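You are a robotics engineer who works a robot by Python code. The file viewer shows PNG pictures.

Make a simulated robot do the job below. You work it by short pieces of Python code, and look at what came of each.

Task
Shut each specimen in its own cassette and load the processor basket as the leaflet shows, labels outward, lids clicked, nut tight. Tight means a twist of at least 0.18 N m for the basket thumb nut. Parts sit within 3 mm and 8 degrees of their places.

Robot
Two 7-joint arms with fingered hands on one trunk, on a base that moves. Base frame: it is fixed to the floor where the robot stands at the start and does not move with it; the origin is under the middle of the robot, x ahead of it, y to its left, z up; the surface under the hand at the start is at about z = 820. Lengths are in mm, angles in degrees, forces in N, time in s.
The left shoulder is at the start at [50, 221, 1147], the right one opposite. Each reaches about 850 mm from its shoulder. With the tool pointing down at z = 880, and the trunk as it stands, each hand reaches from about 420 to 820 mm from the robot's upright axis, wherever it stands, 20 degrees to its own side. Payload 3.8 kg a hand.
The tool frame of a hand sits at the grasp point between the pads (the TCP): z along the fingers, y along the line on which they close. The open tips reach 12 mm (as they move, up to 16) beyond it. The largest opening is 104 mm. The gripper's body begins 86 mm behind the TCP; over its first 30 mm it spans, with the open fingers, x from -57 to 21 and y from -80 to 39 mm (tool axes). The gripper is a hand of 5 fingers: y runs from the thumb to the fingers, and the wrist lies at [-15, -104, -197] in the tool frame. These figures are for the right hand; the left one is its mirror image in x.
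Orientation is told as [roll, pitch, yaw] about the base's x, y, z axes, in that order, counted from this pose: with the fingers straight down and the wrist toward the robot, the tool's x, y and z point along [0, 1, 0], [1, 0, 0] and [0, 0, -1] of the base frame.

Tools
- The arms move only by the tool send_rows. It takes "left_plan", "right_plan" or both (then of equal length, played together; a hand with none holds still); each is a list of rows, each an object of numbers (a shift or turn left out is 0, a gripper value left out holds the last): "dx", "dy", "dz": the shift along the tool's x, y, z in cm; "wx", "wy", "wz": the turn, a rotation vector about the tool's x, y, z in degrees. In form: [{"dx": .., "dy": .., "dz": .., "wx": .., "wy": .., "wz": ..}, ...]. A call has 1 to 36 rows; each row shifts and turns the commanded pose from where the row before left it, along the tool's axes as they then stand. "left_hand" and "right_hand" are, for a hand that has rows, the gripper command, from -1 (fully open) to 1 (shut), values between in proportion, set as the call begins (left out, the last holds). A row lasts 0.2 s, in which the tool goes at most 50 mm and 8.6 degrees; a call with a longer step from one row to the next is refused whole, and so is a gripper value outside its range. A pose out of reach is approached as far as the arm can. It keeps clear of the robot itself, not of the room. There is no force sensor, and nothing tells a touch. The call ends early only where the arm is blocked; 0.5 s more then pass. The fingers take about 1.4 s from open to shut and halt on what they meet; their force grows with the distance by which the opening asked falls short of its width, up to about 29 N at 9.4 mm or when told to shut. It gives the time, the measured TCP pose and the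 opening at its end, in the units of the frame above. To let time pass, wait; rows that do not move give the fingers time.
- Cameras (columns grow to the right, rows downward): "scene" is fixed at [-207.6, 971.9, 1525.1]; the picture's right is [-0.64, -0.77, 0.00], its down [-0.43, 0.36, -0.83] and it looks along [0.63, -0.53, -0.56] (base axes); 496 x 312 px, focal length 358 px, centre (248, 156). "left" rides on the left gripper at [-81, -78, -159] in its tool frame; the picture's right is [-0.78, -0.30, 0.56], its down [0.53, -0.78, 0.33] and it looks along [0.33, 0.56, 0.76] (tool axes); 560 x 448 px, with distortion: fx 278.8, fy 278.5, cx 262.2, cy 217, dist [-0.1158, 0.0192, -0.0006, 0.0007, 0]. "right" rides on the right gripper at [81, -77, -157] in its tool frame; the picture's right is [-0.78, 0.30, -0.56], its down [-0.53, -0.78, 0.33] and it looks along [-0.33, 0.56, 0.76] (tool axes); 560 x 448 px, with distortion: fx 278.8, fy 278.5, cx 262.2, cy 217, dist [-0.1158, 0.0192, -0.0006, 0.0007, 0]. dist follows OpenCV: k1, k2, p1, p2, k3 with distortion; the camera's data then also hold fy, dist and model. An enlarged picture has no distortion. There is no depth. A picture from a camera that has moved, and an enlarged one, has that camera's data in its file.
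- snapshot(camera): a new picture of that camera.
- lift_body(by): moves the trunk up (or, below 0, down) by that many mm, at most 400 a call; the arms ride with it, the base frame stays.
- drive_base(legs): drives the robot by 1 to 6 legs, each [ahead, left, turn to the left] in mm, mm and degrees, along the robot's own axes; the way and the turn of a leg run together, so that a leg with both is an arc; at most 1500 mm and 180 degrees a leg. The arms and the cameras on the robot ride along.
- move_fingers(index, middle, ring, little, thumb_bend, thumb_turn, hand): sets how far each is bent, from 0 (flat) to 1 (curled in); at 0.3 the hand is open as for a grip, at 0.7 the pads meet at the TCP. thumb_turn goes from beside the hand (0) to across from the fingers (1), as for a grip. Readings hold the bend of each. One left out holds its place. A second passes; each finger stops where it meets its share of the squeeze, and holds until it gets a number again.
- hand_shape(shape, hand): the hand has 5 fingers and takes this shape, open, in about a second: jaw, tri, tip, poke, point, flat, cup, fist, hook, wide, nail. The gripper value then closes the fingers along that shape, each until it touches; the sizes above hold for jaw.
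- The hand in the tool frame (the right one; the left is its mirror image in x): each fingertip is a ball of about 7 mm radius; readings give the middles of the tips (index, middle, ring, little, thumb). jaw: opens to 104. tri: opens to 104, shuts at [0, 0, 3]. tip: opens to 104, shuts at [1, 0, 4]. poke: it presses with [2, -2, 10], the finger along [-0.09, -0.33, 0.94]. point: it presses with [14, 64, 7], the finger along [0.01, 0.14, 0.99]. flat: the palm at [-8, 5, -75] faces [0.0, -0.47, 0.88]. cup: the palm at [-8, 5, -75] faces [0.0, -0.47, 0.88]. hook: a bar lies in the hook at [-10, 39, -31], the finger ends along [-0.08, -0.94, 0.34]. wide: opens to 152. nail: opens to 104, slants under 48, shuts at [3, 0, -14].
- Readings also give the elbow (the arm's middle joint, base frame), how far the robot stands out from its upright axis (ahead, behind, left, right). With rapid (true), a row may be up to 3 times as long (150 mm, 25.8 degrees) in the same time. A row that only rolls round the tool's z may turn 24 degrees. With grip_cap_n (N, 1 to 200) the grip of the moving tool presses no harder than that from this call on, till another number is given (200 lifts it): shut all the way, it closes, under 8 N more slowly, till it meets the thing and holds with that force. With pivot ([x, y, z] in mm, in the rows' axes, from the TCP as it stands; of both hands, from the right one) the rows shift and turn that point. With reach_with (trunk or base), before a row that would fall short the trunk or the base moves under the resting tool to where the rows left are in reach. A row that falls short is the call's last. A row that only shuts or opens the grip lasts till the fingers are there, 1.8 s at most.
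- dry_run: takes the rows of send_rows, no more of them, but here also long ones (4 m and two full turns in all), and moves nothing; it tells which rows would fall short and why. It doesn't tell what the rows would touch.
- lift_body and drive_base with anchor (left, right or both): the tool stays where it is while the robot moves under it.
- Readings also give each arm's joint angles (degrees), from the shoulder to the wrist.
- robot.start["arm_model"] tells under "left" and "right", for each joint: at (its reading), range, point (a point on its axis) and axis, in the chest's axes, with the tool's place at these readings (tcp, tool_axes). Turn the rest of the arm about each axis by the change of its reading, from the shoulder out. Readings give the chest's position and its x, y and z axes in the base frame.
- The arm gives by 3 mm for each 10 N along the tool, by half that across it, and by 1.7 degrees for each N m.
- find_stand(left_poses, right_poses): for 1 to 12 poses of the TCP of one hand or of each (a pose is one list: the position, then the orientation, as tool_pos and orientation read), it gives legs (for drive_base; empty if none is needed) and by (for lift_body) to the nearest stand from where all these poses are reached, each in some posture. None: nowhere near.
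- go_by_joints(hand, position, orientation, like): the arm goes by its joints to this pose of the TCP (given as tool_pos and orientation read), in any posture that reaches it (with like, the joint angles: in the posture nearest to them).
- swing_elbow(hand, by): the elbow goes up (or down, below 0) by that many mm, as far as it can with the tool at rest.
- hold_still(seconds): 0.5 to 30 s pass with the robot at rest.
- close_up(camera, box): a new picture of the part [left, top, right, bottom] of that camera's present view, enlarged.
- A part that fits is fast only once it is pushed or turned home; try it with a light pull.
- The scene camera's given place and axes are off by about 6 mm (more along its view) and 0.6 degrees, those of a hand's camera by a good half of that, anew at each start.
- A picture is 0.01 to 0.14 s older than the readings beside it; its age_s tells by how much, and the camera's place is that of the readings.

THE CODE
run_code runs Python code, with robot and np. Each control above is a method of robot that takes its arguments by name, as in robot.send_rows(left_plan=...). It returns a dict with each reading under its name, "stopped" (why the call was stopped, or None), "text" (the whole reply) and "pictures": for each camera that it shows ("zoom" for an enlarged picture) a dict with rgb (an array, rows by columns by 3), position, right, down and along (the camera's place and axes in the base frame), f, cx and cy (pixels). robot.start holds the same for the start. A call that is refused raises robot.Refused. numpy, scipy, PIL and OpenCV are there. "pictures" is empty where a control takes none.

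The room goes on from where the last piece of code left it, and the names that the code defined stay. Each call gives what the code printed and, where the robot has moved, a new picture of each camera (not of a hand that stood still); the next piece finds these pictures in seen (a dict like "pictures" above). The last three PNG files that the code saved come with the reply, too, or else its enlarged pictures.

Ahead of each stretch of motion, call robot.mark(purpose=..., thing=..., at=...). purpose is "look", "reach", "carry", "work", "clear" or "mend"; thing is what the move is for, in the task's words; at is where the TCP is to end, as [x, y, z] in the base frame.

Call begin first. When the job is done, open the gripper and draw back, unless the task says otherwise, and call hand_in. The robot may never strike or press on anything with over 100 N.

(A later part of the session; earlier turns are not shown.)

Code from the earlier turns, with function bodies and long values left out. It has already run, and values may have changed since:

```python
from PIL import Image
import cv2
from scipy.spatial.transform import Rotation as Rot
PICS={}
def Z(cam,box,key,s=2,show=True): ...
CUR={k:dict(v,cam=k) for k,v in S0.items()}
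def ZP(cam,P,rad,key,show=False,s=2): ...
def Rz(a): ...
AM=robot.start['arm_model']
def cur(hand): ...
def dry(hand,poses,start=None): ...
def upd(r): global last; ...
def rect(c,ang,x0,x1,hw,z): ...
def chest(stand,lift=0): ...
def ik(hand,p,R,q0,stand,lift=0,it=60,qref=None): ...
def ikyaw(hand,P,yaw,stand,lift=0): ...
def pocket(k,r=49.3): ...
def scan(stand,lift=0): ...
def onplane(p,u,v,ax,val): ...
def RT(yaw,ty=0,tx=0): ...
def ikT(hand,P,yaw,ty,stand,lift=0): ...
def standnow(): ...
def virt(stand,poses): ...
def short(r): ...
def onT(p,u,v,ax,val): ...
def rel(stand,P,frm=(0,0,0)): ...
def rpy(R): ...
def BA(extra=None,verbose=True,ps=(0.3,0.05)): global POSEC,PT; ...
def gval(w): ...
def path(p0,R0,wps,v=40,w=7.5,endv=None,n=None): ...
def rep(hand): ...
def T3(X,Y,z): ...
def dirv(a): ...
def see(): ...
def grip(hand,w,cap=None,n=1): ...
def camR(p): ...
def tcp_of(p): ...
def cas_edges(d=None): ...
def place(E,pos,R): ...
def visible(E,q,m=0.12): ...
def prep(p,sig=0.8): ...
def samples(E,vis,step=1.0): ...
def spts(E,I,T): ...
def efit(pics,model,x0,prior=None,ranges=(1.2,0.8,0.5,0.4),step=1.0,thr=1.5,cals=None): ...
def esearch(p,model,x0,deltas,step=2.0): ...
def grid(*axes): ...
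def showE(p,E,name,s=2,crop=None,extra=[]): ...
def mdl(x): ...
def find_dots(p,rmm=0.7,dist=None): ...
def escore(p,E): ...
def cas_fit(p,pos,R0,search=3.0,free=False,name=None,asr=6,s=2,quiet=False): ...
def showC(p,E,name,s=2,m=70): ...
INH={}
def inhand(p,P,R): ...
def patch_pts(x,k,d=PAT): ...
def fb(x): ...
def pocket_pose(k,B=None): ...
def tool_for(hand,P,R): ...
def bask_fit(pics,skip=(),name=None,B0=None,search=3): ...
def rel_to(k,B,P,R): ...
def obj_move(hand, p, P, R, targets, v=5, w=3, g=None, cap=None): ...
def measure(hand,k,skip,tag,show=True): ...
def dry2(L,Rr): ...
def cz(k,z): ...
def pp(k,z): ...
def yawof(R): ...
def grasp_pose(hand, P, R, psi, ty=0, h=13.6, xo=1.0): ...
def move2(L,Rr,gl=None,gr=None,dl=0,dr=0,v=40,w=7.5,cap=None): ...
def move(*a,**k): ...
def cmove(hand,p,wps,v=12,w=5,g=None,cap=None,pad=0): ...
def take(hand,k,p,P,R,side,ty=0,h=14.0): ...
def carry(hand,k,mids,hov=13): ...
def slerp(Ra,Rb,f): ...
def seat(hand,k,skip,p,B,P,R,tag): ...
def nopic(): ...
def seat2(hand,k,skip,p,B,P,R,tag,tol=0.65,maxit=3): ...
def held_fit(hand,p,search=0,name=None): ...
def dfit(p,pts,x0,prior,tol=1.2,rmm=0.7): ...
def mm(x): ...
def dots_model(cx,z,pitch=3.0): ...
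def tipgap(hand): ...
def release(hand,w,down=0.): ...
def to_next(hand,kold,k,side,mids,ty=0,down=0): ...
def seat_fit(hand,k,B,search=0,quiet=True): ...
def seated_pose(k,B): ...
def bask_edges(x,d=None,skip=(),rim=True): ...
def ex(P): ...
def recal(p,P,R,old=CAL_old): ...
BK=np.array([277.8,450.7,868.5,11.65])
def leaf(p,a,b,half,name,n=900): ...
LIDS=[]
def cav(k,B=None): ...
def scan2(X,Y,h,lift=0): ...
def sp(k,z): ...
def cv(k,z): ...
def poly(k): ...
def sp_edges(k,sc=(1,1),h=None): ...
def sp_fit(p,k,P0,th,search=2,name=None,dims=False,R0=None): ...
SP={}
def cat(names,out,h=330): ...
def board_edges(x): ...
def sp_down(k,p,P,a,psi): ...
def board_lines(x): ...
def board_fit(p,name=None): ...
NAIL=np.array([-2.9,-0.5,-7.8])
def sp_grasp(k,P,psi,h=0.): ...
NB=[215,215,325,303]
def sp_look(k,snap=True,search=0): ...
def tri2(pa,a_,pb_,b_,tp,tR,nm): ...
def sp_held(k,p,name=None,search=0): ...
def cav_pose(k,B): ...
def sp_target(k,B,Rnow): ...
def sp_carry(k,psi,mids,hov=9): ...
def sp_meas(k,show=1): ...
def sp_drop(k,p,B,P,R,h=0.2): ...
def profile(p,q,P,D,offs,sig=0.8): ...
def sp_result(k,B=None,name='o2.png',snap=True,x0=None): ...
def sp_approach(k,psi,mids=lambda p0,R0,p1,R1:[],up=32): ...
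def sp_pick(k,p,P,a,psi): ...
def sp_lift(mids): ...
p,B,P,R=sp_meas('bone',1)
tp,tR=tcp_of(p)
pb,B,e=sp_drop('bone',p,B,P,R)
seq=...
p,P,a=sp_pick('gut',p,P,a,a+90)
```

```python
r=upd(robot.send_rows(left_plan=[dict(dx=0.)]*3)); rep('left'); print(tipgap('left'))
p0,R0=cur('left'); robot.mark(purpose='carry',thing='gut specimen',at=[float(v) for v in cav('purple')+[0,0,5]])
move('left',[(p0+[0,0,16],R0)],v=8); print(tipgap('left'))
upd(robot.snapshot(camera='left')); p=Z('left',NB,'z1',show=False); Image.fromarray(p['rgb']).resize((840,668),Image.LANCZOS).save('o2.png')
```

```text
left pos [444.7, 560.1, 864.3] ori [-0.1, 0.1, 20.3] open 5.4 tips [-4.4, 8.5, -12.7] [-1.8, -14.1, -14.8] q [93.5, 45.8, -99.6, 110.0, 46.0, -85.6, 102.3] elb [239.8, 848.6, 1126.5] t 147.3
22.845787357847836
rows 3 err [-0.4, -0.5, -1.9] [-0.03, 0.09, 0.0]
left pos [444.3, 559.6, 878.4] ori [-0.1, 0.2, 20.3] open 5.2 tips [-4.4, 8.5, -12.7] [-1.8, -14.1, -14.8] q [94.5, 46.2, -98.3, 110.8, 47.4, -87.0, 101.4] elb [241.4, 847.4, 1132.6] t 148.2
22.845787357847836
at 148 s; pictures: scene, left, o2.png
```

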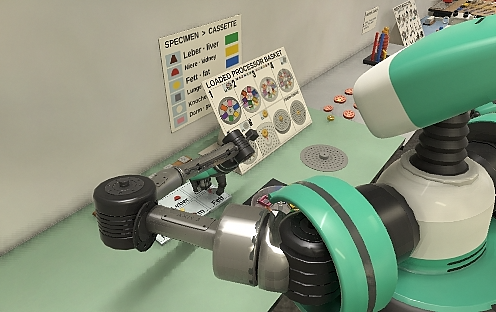

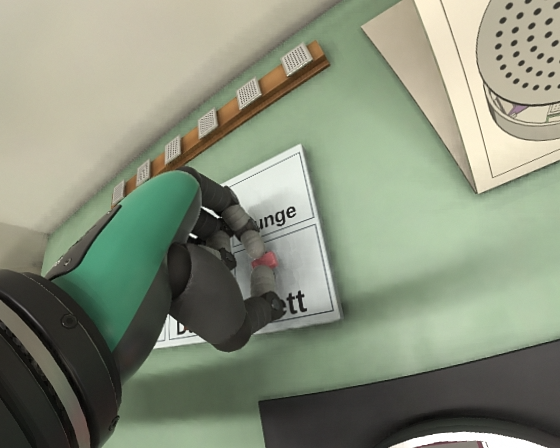

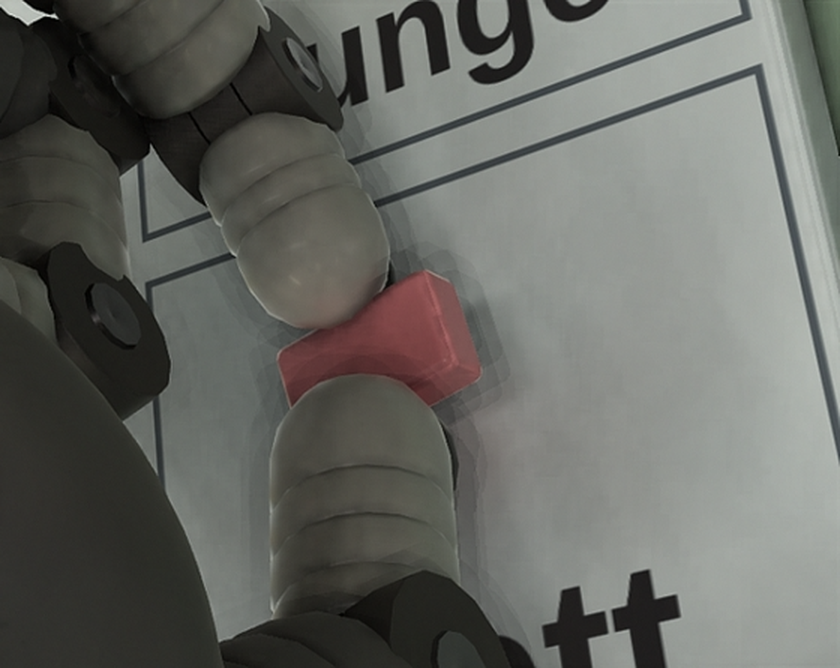

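```python
import inspect
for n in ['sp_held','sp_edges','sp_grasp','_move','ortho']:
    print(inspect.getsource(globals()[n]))
see(); rep('left'); print(tipgap('left'))
Image.fromarray(CUR['left']['rgb']).resize((1120,896),Image.LANCZOS).save('o1.png')
p=Z('left',NB,'gut_h2',show=False)
P,R=sp_held('gut',p,name='o2.png')
print(INH['left'])
```

```text
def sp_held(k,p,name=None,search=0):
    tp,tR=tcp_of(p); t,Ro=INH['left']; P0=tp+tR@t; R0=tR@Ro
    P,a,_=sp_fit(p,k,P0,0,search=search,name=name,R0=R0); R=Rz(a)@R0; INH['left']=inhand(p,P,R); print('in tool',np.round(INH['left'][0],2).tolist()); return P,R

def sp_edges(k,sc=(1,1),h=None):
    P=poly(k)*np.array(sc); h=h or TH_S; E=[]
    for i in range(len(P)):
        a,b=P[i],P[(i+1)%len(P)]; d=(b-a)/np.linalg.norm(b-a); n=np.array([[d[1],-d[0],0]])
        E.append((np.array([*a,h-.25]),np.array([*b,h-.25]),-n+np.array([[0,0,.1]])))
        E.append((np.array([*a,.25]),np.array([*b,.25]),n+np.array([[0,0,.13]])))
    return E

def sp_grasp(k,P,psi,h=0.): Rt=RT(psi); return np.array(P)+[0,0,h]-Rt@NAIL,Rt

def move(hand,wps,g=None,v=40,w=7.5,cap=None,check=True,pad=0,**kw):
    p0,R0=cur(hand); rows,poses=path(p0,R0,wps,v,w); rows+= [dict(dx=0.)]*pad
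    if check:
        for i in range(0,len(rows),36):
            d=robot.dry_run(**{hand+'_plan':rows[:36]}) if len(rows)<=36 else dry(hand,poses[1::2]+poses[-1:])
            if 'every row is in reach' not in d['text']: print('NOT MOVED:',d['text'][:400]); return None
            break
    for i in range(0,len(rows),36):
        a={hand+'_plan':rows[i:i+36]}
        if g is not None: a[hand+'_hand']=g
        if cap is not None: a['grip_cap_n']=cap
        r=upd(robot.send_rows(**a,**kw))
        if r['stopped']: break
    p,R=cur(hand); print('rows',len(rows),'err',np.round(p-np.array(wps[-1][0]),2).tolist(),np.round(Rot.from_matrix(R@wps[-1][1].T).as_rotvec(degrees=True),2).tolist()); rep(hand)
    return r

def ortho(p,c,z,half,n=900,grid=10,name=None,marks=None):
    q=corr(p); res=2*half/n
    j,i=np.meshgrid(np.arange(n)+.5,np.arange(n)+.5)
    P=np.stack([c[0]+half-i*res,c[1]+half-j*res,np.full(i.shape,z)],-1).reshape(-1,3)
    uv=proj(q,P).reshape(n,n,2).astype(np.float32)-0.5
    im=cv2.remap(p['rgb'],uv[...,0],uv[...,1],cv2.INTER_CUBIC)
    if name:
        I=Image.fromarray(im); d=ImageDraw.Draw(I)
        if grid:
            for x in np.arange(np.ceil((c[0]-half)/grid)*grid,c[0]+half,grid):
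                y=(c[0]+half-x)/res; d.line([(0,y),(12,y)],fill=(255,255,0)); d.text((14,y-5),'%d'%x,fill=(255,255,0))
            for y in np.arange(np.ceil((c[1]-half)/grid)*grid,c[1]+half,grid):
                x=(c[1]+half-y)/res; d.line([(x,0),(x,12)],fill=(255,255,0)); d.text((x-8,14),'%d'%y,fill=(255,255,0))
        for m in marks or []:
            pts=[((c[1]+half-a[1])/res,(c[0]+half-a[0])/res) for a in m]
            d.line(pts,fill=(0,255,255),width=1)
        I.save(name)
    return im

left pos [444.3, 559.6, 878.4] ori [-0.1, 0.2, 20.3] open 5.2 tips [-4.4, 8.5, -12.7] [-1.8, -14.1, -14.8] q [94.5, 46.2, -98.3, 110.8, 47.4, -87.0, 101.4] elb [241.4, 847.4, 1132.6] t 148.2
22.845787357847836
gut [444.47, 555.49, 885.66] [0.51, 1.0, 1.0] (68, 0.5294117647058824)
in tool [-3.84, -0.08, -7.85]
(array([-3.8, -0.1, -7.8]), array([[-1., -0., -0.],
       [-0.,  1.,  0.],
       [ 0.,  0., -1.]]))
at 148 s; pictures: o1.png, o2.png
```

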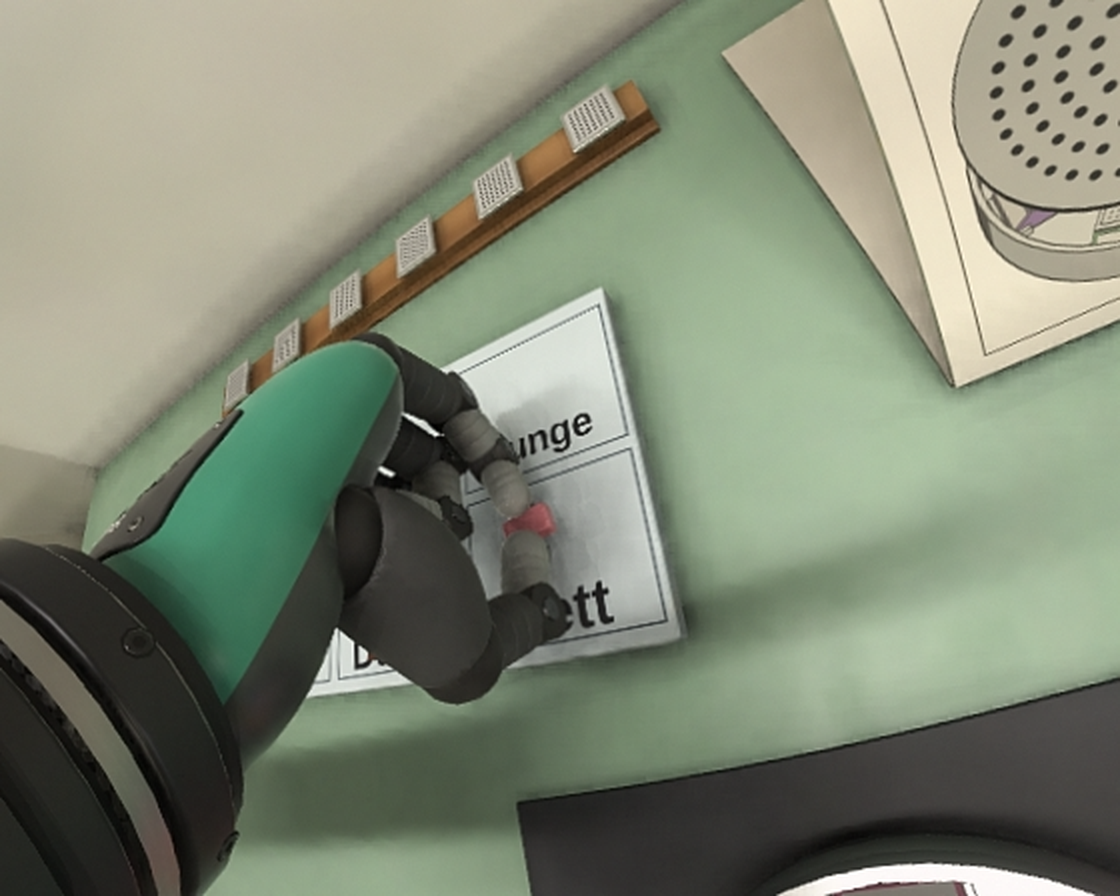

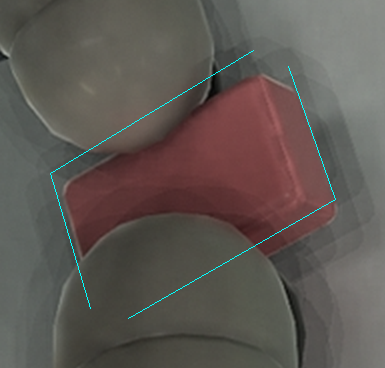

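```python
sp_carry('gut',41.65,lambda p0,R0,p1,R1:[(p0+[-15,-6,26],slerp(R0,R1,.1),20),(p1+[45,18,44],slerp(R0,R1,.85))])
p,B,P,R=sp_meas('gut',2)
print(tipgap('left'))
```

```text
rows 10 err [-0.48, -0.25, -1.77] [0.07, -0.07, -0.32]
left pos [245.4, 485.9, 879.6] ori [0.0, -0.1, 42.4] open 5.1 tips [-4.4, 8.5, -12.7] [-1.8, -14.1, -14.8] q [113.0, 17.1, -113.9, 126.0, 78.5, -101.3, 161.5] elb [273.5, 706.6, 1207.7] t 150.7
basket [276.59, 449.61, 869.04, 11.63] (2123, 0.7875647668393783)
gut [246.9, 481.09, 887.59] [-0.265, 1.0, 1.0] (70, 0.5857142857142857)
in tool [-4.16, -0.31, -7.85]
rel to cavity [0.62, -0.98, 6.83] -0.5
22.845787357847836
at 151 s; pictures: scene, left, o1.png, o2.png
```

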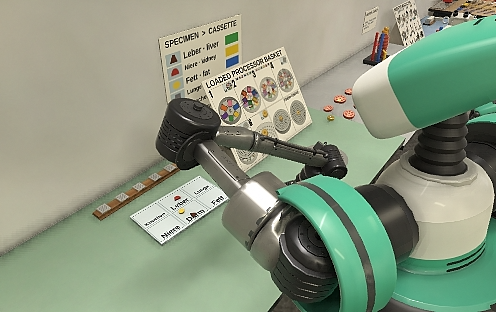

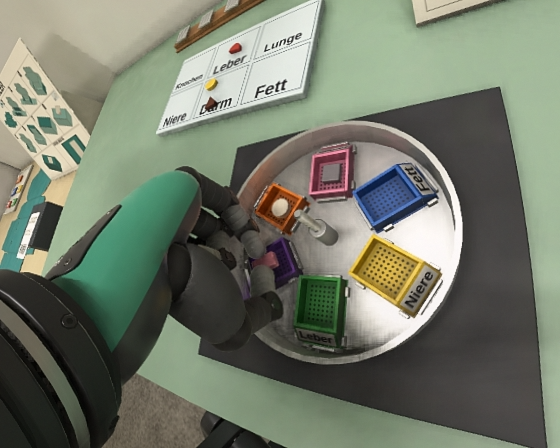

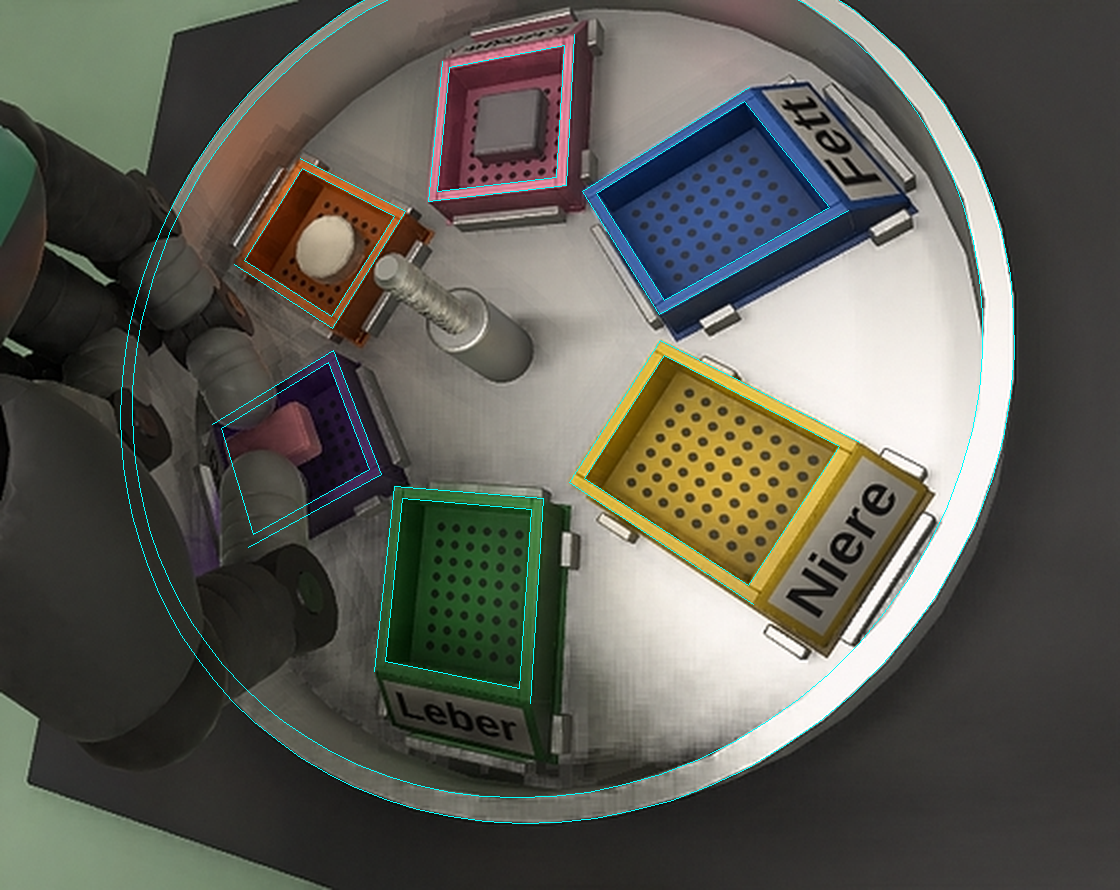

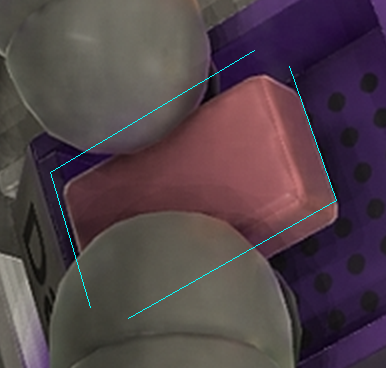

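```python
INH['left']=(np.array([-3.7,-0.25,-7.85]),INH['left'][1])
tp,tR=tcp_of(p); P=tp+tR@INH['left'][0]; R=tR@INH['left'][1]
pb,B,e=sp_drop('gut',p,B,P,R)
Z('left',NB,'o2',s=1);
print(tipgap('left'))
```

```text
rows 4
left pos [248.2, 488.3, 873.8] ori [-0.1, -0.2, 42.9] open 4.9 tips [-4.4, 8.5, -12.7] [-1.8, -14.1, -14.8] q [112.2, 16.8, -114.5, 125.4, 77.8, -101.0, 161.9] elb [271.6, 706.2, 1204.1] t 151.6
basket [276.59, 450.65, 867.78, 11.66] (1769, 0.8298473713962691)
at release [0.4, 0.14, 0.64]
22.845787357847836
at 152 s; pictures: scene, left, o2.png
```

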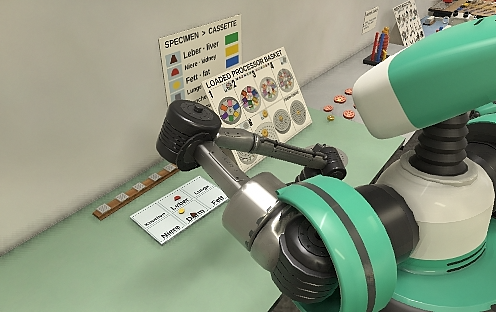

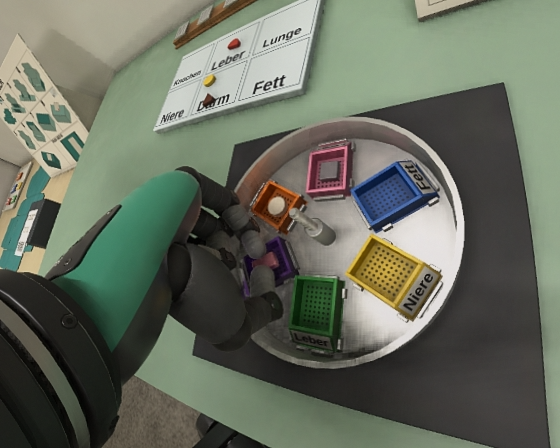

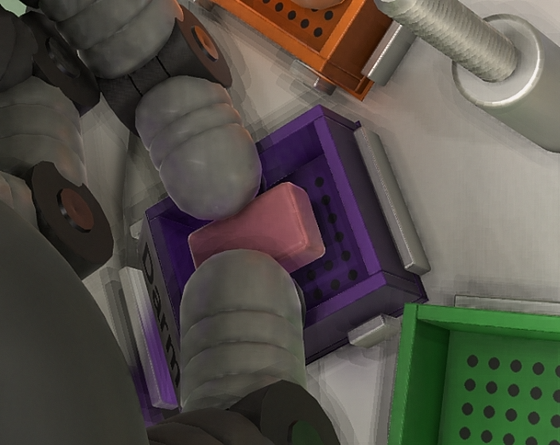

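```python
robot.mark(purpose='clear',thing='gut specimen',at=[float(v) for v in cur('left')[0]])
grip('left',17)
print(tipgap('left'))
x=sp_result('gut')
```

```text
left pos [248.0, 488.2, 873.9] ori [-0.1, -0.1, 42.9] open 16.8 tips [-3.2, 15.2, -13.3] [-2.6, -16.6, -15.5] q [112.2, 16.8, -114.5, 125.4, 77.8, -101.0, 161.9] elb [271.6, 706.2, 1204.1] t 153.1
31.88165616777146
basket [276.6, 450.72, 867.81, 11.66] (1775, 0.8467605633802817)
RESULT gut [ 2.5  1.2 -1.3] (84, 0.8095238095238095)
at 153 s; pictures: scene, left, o2.png
```

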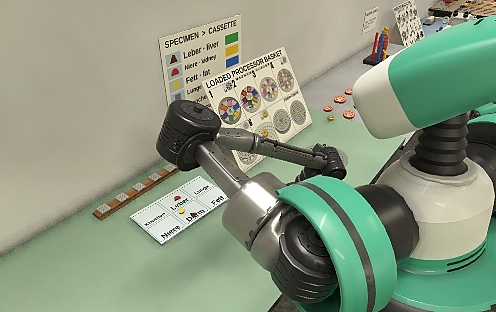

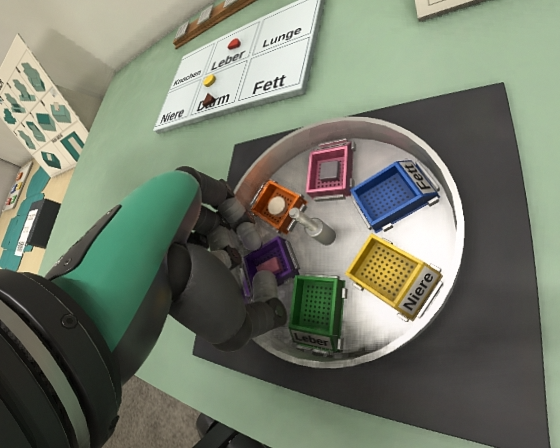

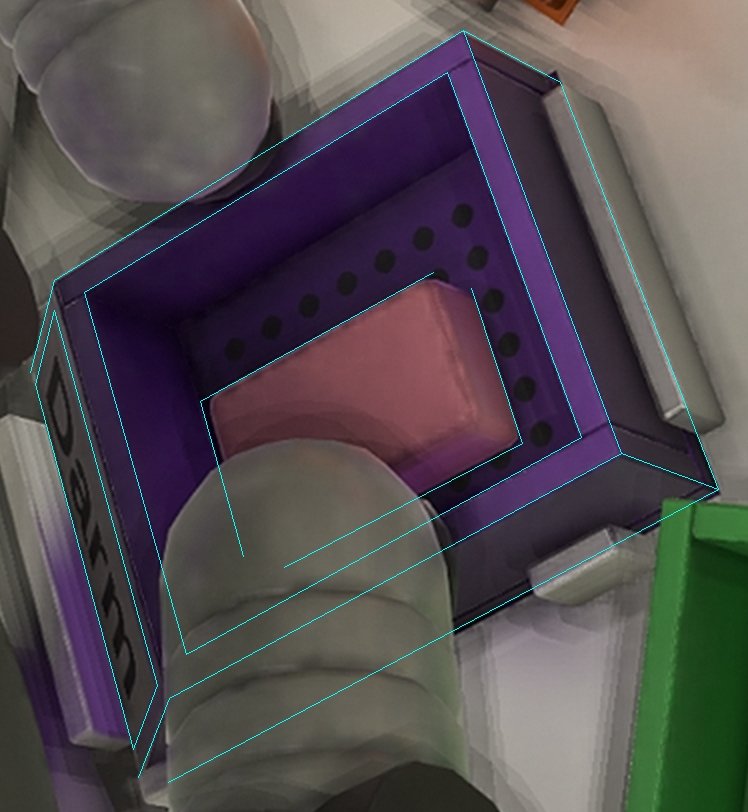

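```python
print(SP['liver'], poly('liver'))
P,R=cav_pose('green',BK)
pl=SP['liver'][0]
def tgt(P,Rt): return P-Rt@NAIL
p0,R0=cur('left')
for ty in (-15,-8,0,8,15):
    Rt=RT(101.65,ty); q=tgt(P,Rt)
    d=dry('left',[(p0+[0,0,50],R0),(q+[0,0,50],Rt),(q,Rt)])
    print(ty,short(d))
    Rp=RT(-94.8,ty); g=tgt(pl,Rp)
    d=dry('left',[(p0+[0,0,50],R0),((p0+g)/2+[0,0,50],RT(-25,ty/2)),(g+[0,0,50],Rp),(g,Rp),(g+[0,0,50],Rp),((g+q)/2+[0,0,55],RT(0,ty)),(q+[0,0,50],Rt),(q,Rt)])
    print('   full',short(d))
print(AM['left']['range'])
```

```text
(array([409.1, 636.5, 870.6]), np.float64(-4.817585721175464)) [[-8.5  6.7]
 [-2.7 -6.7]
 [ 2.7 -6.7]
 [ 8.5  6.7]]
-15 left hand would fall short: row 2, 3 (row 2: the arm would meet the robot's body; short by 20.0 mm and 24.0 degrees; another posture of the arm reaches the last pose; with reach_with the robot looks for a place from which the rows are in reach)
   full left hand would fall short: row 7, 8 (row 7: joint 6, 7 at its end (1 is at the shoulder); short by 61.0 mm and 47.0 degrees; another posture of the arm reaches the last pose; with reach_with the robot looks for a place from which the rows are in reach)
-8 left hand would fall short: row 2, 3 (row 2: the arm would meet the robot's body; short by 9.0 mm and 11.0 degrees; another posture of the arm reaches the last pose; with reach_with the robot looks for a place from which the rows are in reach)
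   full left hand would fall short: row 7, 8 (row 7: joint 6, 7 at its end (1 is at the shoulder); short by 56.0 mm and 43.0 degrees; another posture of the arm reaches the last pose; with reach_with the robot looks for a place from which the rows are in reach)
0 left hand would fall short: row 3 (row 3: joint 2, 7 at its end (1 is at the shoulder); short by 12.0 mm and 0.0 degrees; another posture of the arm reaches the last pose; with reach_with the robot looks for a place from which the rows are in reach)
   full left hand would fall short: row 8 (row 8: joint 2, 7 at its end (1 is at the shoulder); short by 10.0 mm and 0.0 degrees; another posture of the arm reaches the last pose; with reach_with the robot looks for a place from which the rows are in reach)
8 every row is in reach
   full every row is in reach
15 every row is in reach
   full every row is in reach
[[-66.0, 170.0], [-23.0, 147.0], [-147.0, 147.0], [2.0, 144.0], [-164.0, 164.0], [-115.0, 115.0], [-172.0, 172.0]]
at 153 s; pictures: scene
```

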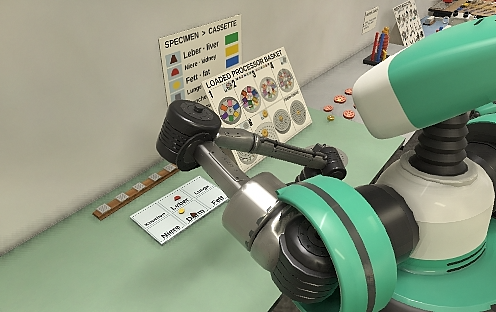

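```python
def seq(items):
    out=[]
    for (P,psi,ty,up) in items: Rt=RT(psi,ty); out.append((tgt(np.array(P,float),Rt)+[0,0,up],Rt))
    return out
C=lambda k:cav_pose(k,BK)[0]
S=lambda k:SP[k][0]
p0,R0=cur('left')
mid=lambda a,b:(a+b)/2
it=[(S('kidney'),-1,0,40),(S('kidney'),-1,0,0),(S('kidney'),-1,0,50),(mid(S('kidney'),C('yellow')),-100,0,60),(C('yellow'),-198.35,0,50),(C('yellow'),-198.35,0,0),(C('yellow'),-198.35,0,50)]
print(short(dry('left',seq(it))))
for ty in (0,8,-8):
    it2=it+[(S('fat'),-155,ty,50),(S('fat'),-155,ty,0),(S('fat'),-155,ty,50),(C('blue'),-138.35,ty,50),(C('blue'),-138.35,ty,0)]
    print(ty,short(dry('left',seq(it2))))
for ty in (3,5,7):
    it3=[(S('liver'),-94.8,ty,50),(S('liver'),-94.8,ty,0),(S('liver'),-94.8,ty,50),(mid(S('liver'),C('green')),0,ty,60),(C('green'),101.65,ty,50),(C('green'),101.65,ty,0),(C('green'),104.65,ty,-3)]
    print(ty,short(dry('left',seq(it3))))
print(poly('kidney'),poly('fat'))
```

```text
every row is in reach
0 every row is in reach
8 every row is in reach
-8 every row is in reach
3 every row is in reach
5 every row is in reach
7 every row is in reach
[[-9.3  6.1]
 [-8.6  1.4]
 [-6.6 -2.5]
 [-3.5 -5.1]
 [-0.  -6.1]
 [ 3.5 -5.1]
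 [ 6.6 -2.5]
 [ 8.6  1.4]
 [ 9.3  6.1]] [[ 8.8  0. ]
 [ 8.1  2.6]
 [ 6.2  4.8]
 [ 3.4  6.2]
 [ 0.   6.7]
 [-3.4  6.2]
 [-6.2  4.8]
 [-8.1  2.6]
 [-8.8  0. ]
 [-8.1 -2.6]
 [-6.2 -4.8]
 [-3.4 -6.2]
 [-0.  -6.7]
 [ 3.4 -6.2]
 [ 6.2 -4.8]
 [ 8.1 -2.6]]
at 153 s; pictures: scene
```

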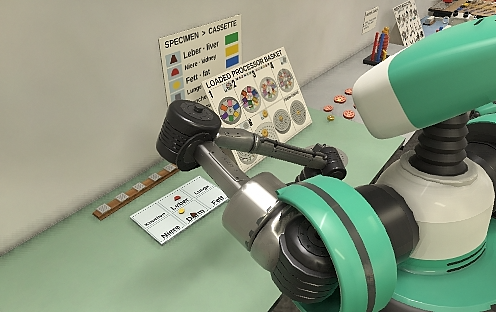

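```python
p,P,a=sp_approach('kidney',-1.1,lambda p0,R0,p1,R1:[((p0+p1)/2+[0,0,48],slerp(R0,R1,.55))])
Image.fromarray(PICS['bw_kidney']['rgb']).resize((1120,896),Image.LANCZOS).save('o2.png')
```

```text
rows 13 err [-1.22, 0.64, 0.5] [-0.1, 0.2, 0.2]
left pos [494.1, 638.8, 877.3] ori [-0.1, 0.2, -0.9] open 22.2 tips [-1.5, 19.0, -13.1] [-2.5, -19.2, -14.4] q [116.7, 58.0, -124.2, 107.5, 55.9, -54.1, 75.5] elb [202.5, 902.2, 1191.0] t 156.3
board [0.4, 1.23, -0.38, -0.01] 289 0.97
kidney [495.57, 637.19, 870.22] [88.912, 1.0, 1.0] (91, 0.9230769230769231)
pred [495.5 636.9 870.2] specimen in tool [-1.08, 1.96, 6.32]
at 156 s; pictures: scene, left, o1.png, o2.png
```

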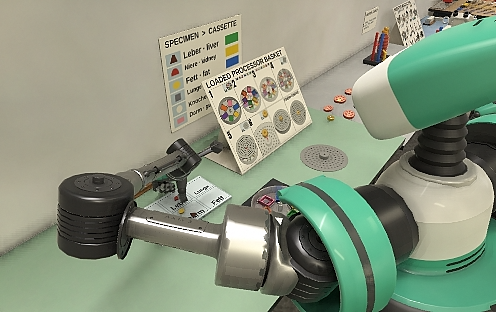

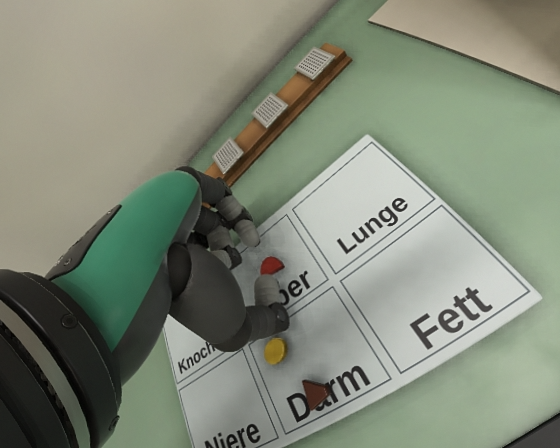

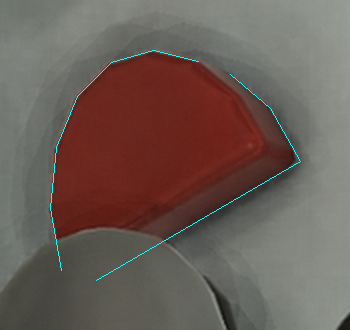

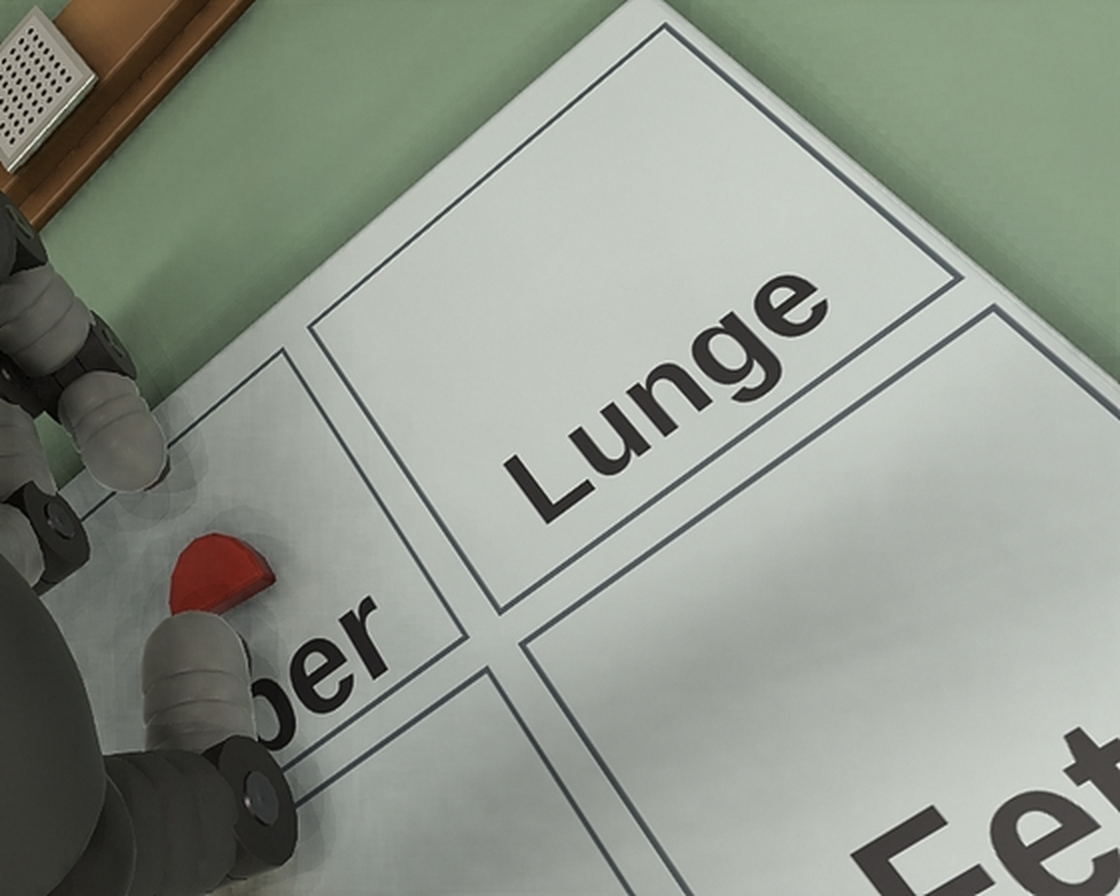

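```python
for i in (3,4,5): ZP('left',LIDS[i],22,'lidK%d'%i)
NAIL=np.array([-3.0,-0.2,-7.8])
def grip_wait(hand,cap):
    r=grip(hand,0,cap=cap); g0=tipgap(hand)
    return r
p,P,a=sp_pick('kidney',p,P,a,a-90)
print(INH['left'])
```

```text
rows 4
left pos [496.2, 641.3, 862.8] ori [-0.1, 0.1, -0.9] open 22.7 tips [-2.1, 19.3, -13.0] [-2.5, -19.2, -14.4] q [112.2, 58.3, -121.7, 106.3, 53.3, -53.5, 75.8] elb [202.3, 900.9, 1175.9] t 157.4
board [-0.37, 1.44, -0.97, 0.0] 270 0.96
kidney [494.79, 637.46, 869.63] [89.677, 1.0, 1.0] (104, 0.9519230769230769)
pred [494.8 637.4 869.6] specimen in tool [-3.51, 0.43, -8.01]
left pos [495.4, 640.9, 862.8] ori [-0.1, 0.1, -0.9] open 12.0 tips [-3.1, 11.7, -12.6] [-3.1, -13.1, -14.6] q [112.3, 58.3, -121.7, 106.4, 53.4, -53.5, 75.7] elb [202.3, 900.9, 1175.9] t 158.1
board [-0.26, 1.37, -0.82, -0.01] 274 0.97
kidney [495.01, 637.35, 869.78] [89.437, 1.0, 1.0] (81, 0.8888888888888888)
pred [494.9 637.4 869.8] specimen in tool [-2.98, 0.36, -7.88]
gap 24.880514464134375
(array([-3. ,  0.4, -7.9]), array([[ 1., -0., -0.],
       [-0., -1.,  0.],
       [-0., -0., -1.]]))
at 158 s; pictures: scene, left, o1.png, o2.png
```

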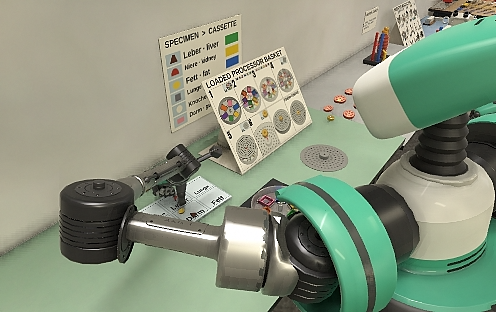

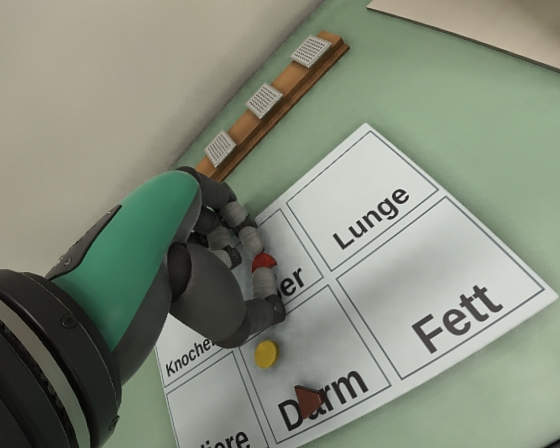

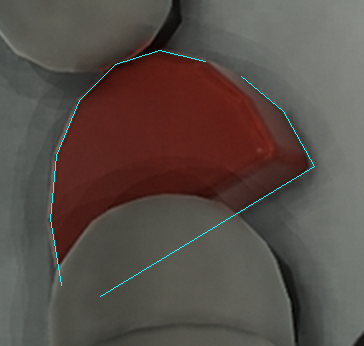

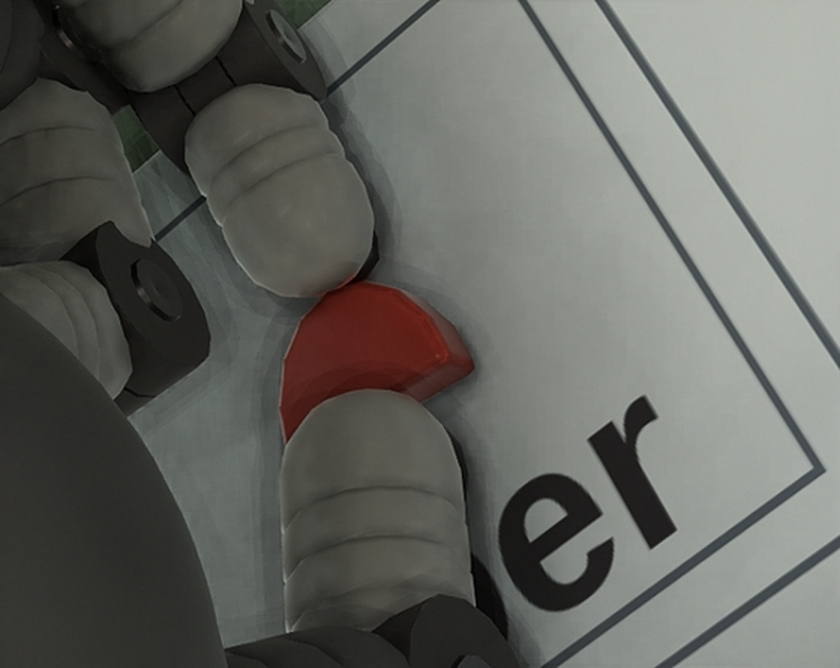

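```python
r=upd(robot.send_rows(left_plan=[dict(dx=0.)]*3,left_hand=1.0,grip_cap_n=5)); rep('left')
p,P,a=sp_look('kidney'); INH['left']=inhand(p,P,Rz(a)); print('gap',tipgap('left'))
Image.fromarray(p['rgb']).resize((840,668),Image.LANCZOS).save('o2.png')
```

```text
left pos [495.1, 641.3, 862.5] ori [-0.1, 0.1, -0.9] open 7.8 tips [-4.2, 10.1, -14.2] [-2.2, -13.8, -15.0] q [112.3, 58.3, -121.7, 106.4, 53.4, -53.6, 75.8] elb [202.3, 900.9, 1175.9] t 159.2
board [-0.4, 1.46, -0.87, -0.0] 282 0.93
kidney [494.12, 638.1, 869.73] [96.941, 1.0, 1.0] (73, 0.5068493150684932)
pred [494.9 637.4 869.7] specimen in tool [-2.64, -0.2, -8.14]
gap 23.99687479652298
at 159 s; pictures: scene, left, o1.png, o2.png
```

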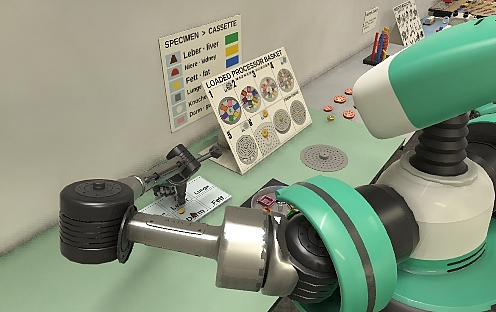

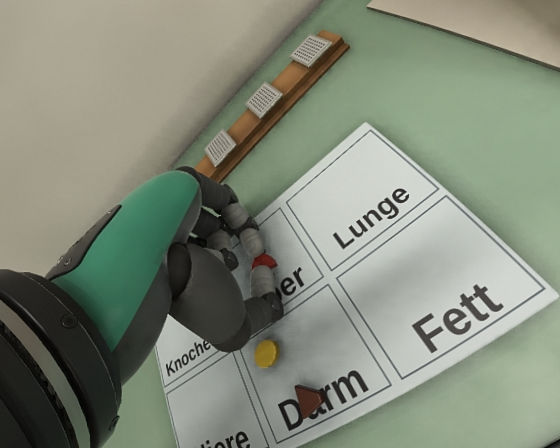

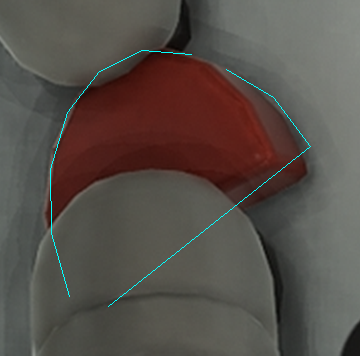

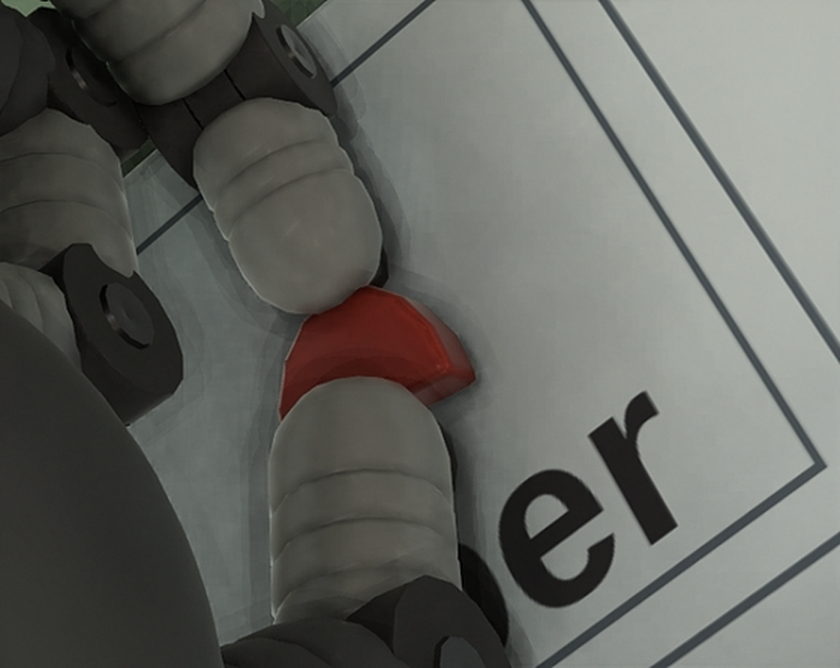

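```python
tp,tR=tcp_of(p); INH['left']=(np.array([-3.0,-0.1,-7.9]),tR.T@Rz(89.4)); SP['kidney']=(SP['kidney'][0],89.4)
def arc(ya,yb,ty=0,z=926,bow=(0,0)):
    def f(p0,R0,p1,R1):
        o=[]
        for s,zz in ((.12,z-22),(.5,z),(.88,z)):
            q=p0+(p1-p0)*s; q=q+np.array([*bow,0])*4*s*(1-s); q[2]=zz; o.append((q,RT(ya+(yb-ya)*(s+(s-.5)*.12),ty)))
        return o
    return f
sp_carry('kidney',-198.35,sp_lift(arc(-0.9,-198.35,bow=(20,-20))))
p,B,P,R=sp_meas('kidney',2)
print(tipgap('left'))
```

```text
rows 32 err [-1.05, 0.41, 0.78] [0.16, 0.16, -0.25]
left pos [262.3, 406.2, 882.1] ori [-0.1, -0.2, 161.2] open 6.7 tips [-3.6, 9.0, -13.4] [-2.6, -12.7, -15.2] q [96.8, 10.8, -100.4, 79.6, 123.3, -97.7, -119.0] elb [277.1, 673.3, 1138.6] t 166.0
basket [275.86, 452.05, 867.85, 11.71] (2327, 0.7838418564675548)
kidney [261.84, 409.03, 887.73] [1.92, 1.0, 1.0] (74, 0.5)
in tool [-2.45, -0.16, -7.9]
rel to cavity [1.07, -0.35, 8.16] 1.7
21.797476918212347
at 166 s; pictures: scene, left, o1.png, o2.png
```

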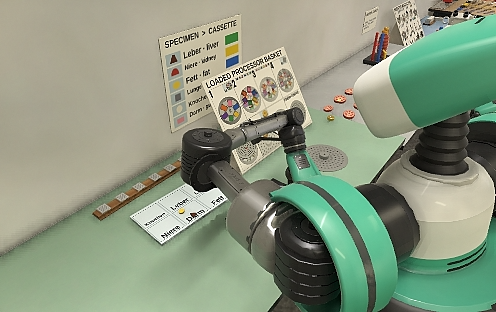

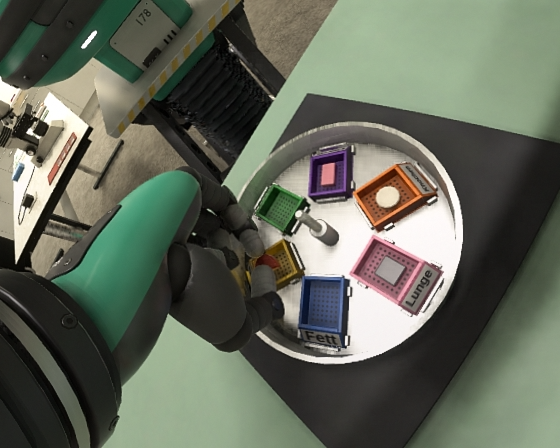

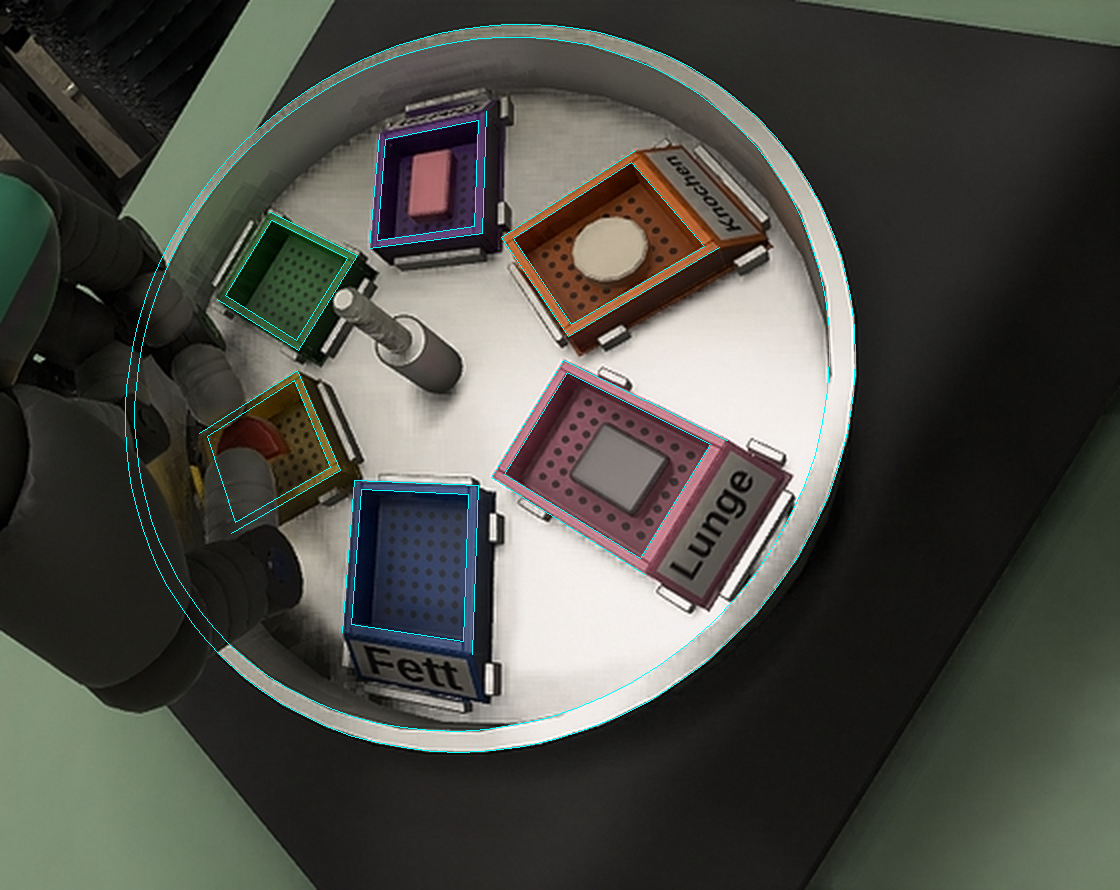

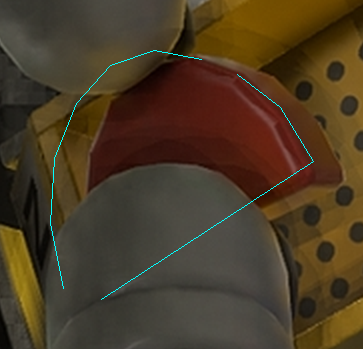

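```python
def sp_held6(k,p,t0,Ro,name='o2.png',zs=np.arange(0,4.1,.5),xs=np.arange(-2,2.1,.5)):
    tp,tR=tcp_of(p); q=dict(p)
    hsv=cv2.cvtColor(p['rgb'],cv2.COLOR_RGB2HSV)
    Rf=lambda x:tR@Rot.from_euler('xyz',x[3:6],degrees=True).as_matrix()@Ro
    m=lambda x:place(sp_edges(k),tp+tR@(t0+x[:3]),Rf(x))
    x=esearch(p,m,np.zeros(6),grid(xs,[-.5,0,.5],zs,[0],[0],[0]),step=.7)
    print(x)
    x,i=efit([p],m,x,prior=[1.5,.4,1.5,5,5,3],ranges=(.6,.4,.3),step=.4,thr=1.5)
    print(k,'in tool',np.round(t0+x[:3],2),np.round(x[3:],1),i); showC(p,m(x),name,m=50,s=3); return t0+x[:3],x[3:]
Ro0=RT(-0.9).T@Rz(89.4)
t,ang=sp_held6('kidney',p,np.array([-3.0,-0.1,-7.9]),Ro0)
Image.fromarray(p['rgb']).resize((1120,896),Image.LANCZOS).save('o1.png')
```

```text
[0.  0.5 3.5 0.  0.  0. ]
kidney in tool [-3.6 -0.2 -5.2] [ 3.9 -3.1  0.2] (101, 0.5841584158415841)
at 166 s; pictures: o2.png, o1.png
```

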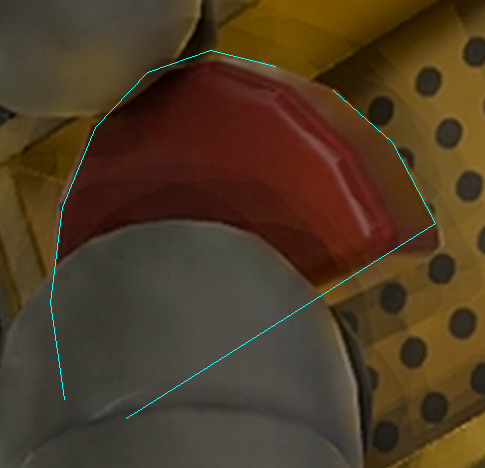

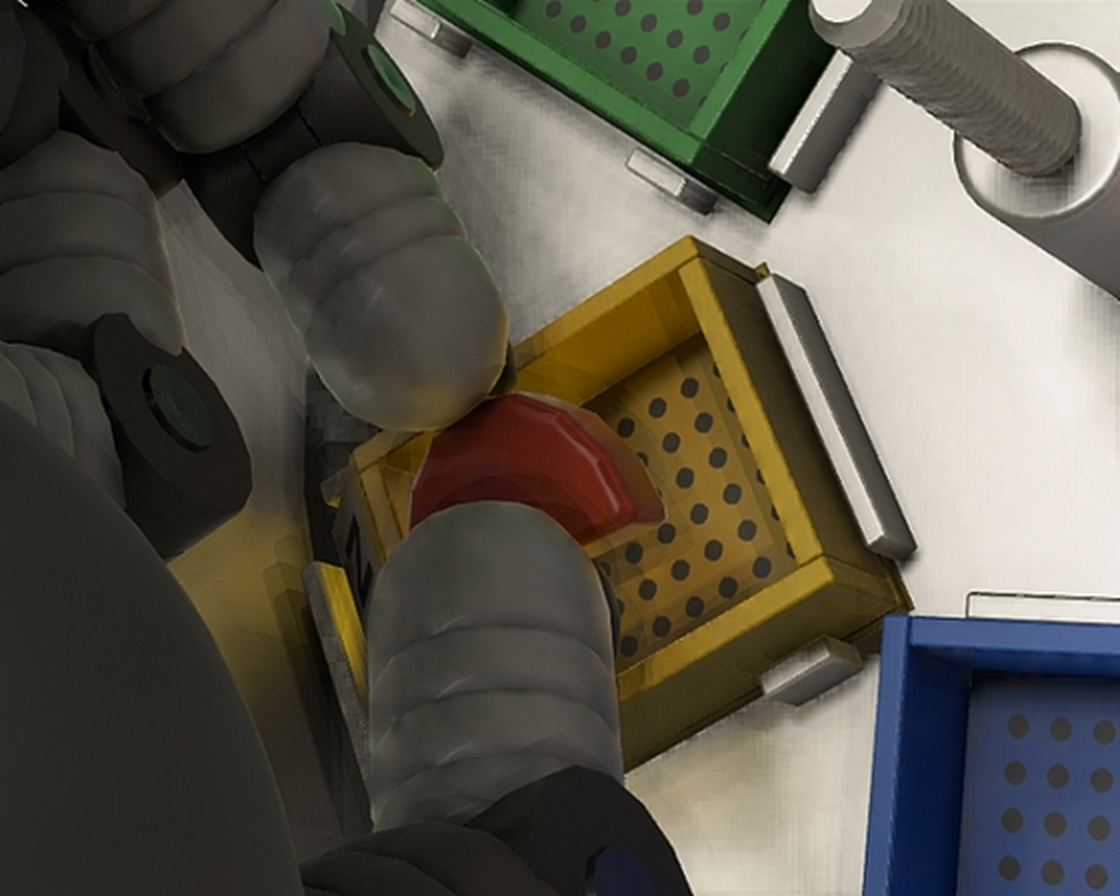

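```python
tp,tR=tcp_of(p); t0=np.array([-3.0,-0.1,-7.9])
def mk(x):
    Rr=tR@Rot.from_euler('xyz',x[3:6],degrees=True).as_matrix()@Ro0
    c=tp+tR@(t0+np.array([0,0,-2.5])+x[:3]); return place(sp_edges('kidney'),c-Rr[:,2]*2.5,Rr)
res=[]
for roll in (-45,-35,-25,-15,15,25):
  for pit in (-10,0,10):
    x=esearch(p,mk,np.array([0,0,0,roll,pit,0.]),grid(np.arange(-1.5,1.6,.5),[-1,-.5,0,.5,1],np.arange(0,4.1,.5),[0],[0],[0]),step=1.)
    res.append((escore(p,mk(x)),x))
res.sort(key=lambda a:-a[0])
for s,x in res[:5]: print(round(s,2),x)
x,i=efit([p],mk,res[0][1],prior=[1.5,.6,1.5,8,8,4],ranges=(.6,.4,.3),step=.4,thr=1.5); print(x,i); showC(p,mk(x),'o2.png',m=50,s=3)
```

```text
4.0 [  0.    0.5   3.5 -25.    0.    0. ]
3.69 [ 0.   0.5  3.5 15.  10.   0. ]
3.63 [-1.5 -1.   0.5 15.   0.   0. ]
3.49 [  0.5  -0.5   0.5  25.  -10.    0. ]
3.48 [-1. -1.  0. 25. 10.  0.]
[ -0.1   0.3   3.5 -27.    0.2   3.7] (79, 0.759493670886076)
at 166 s; pictures: o2.png
```

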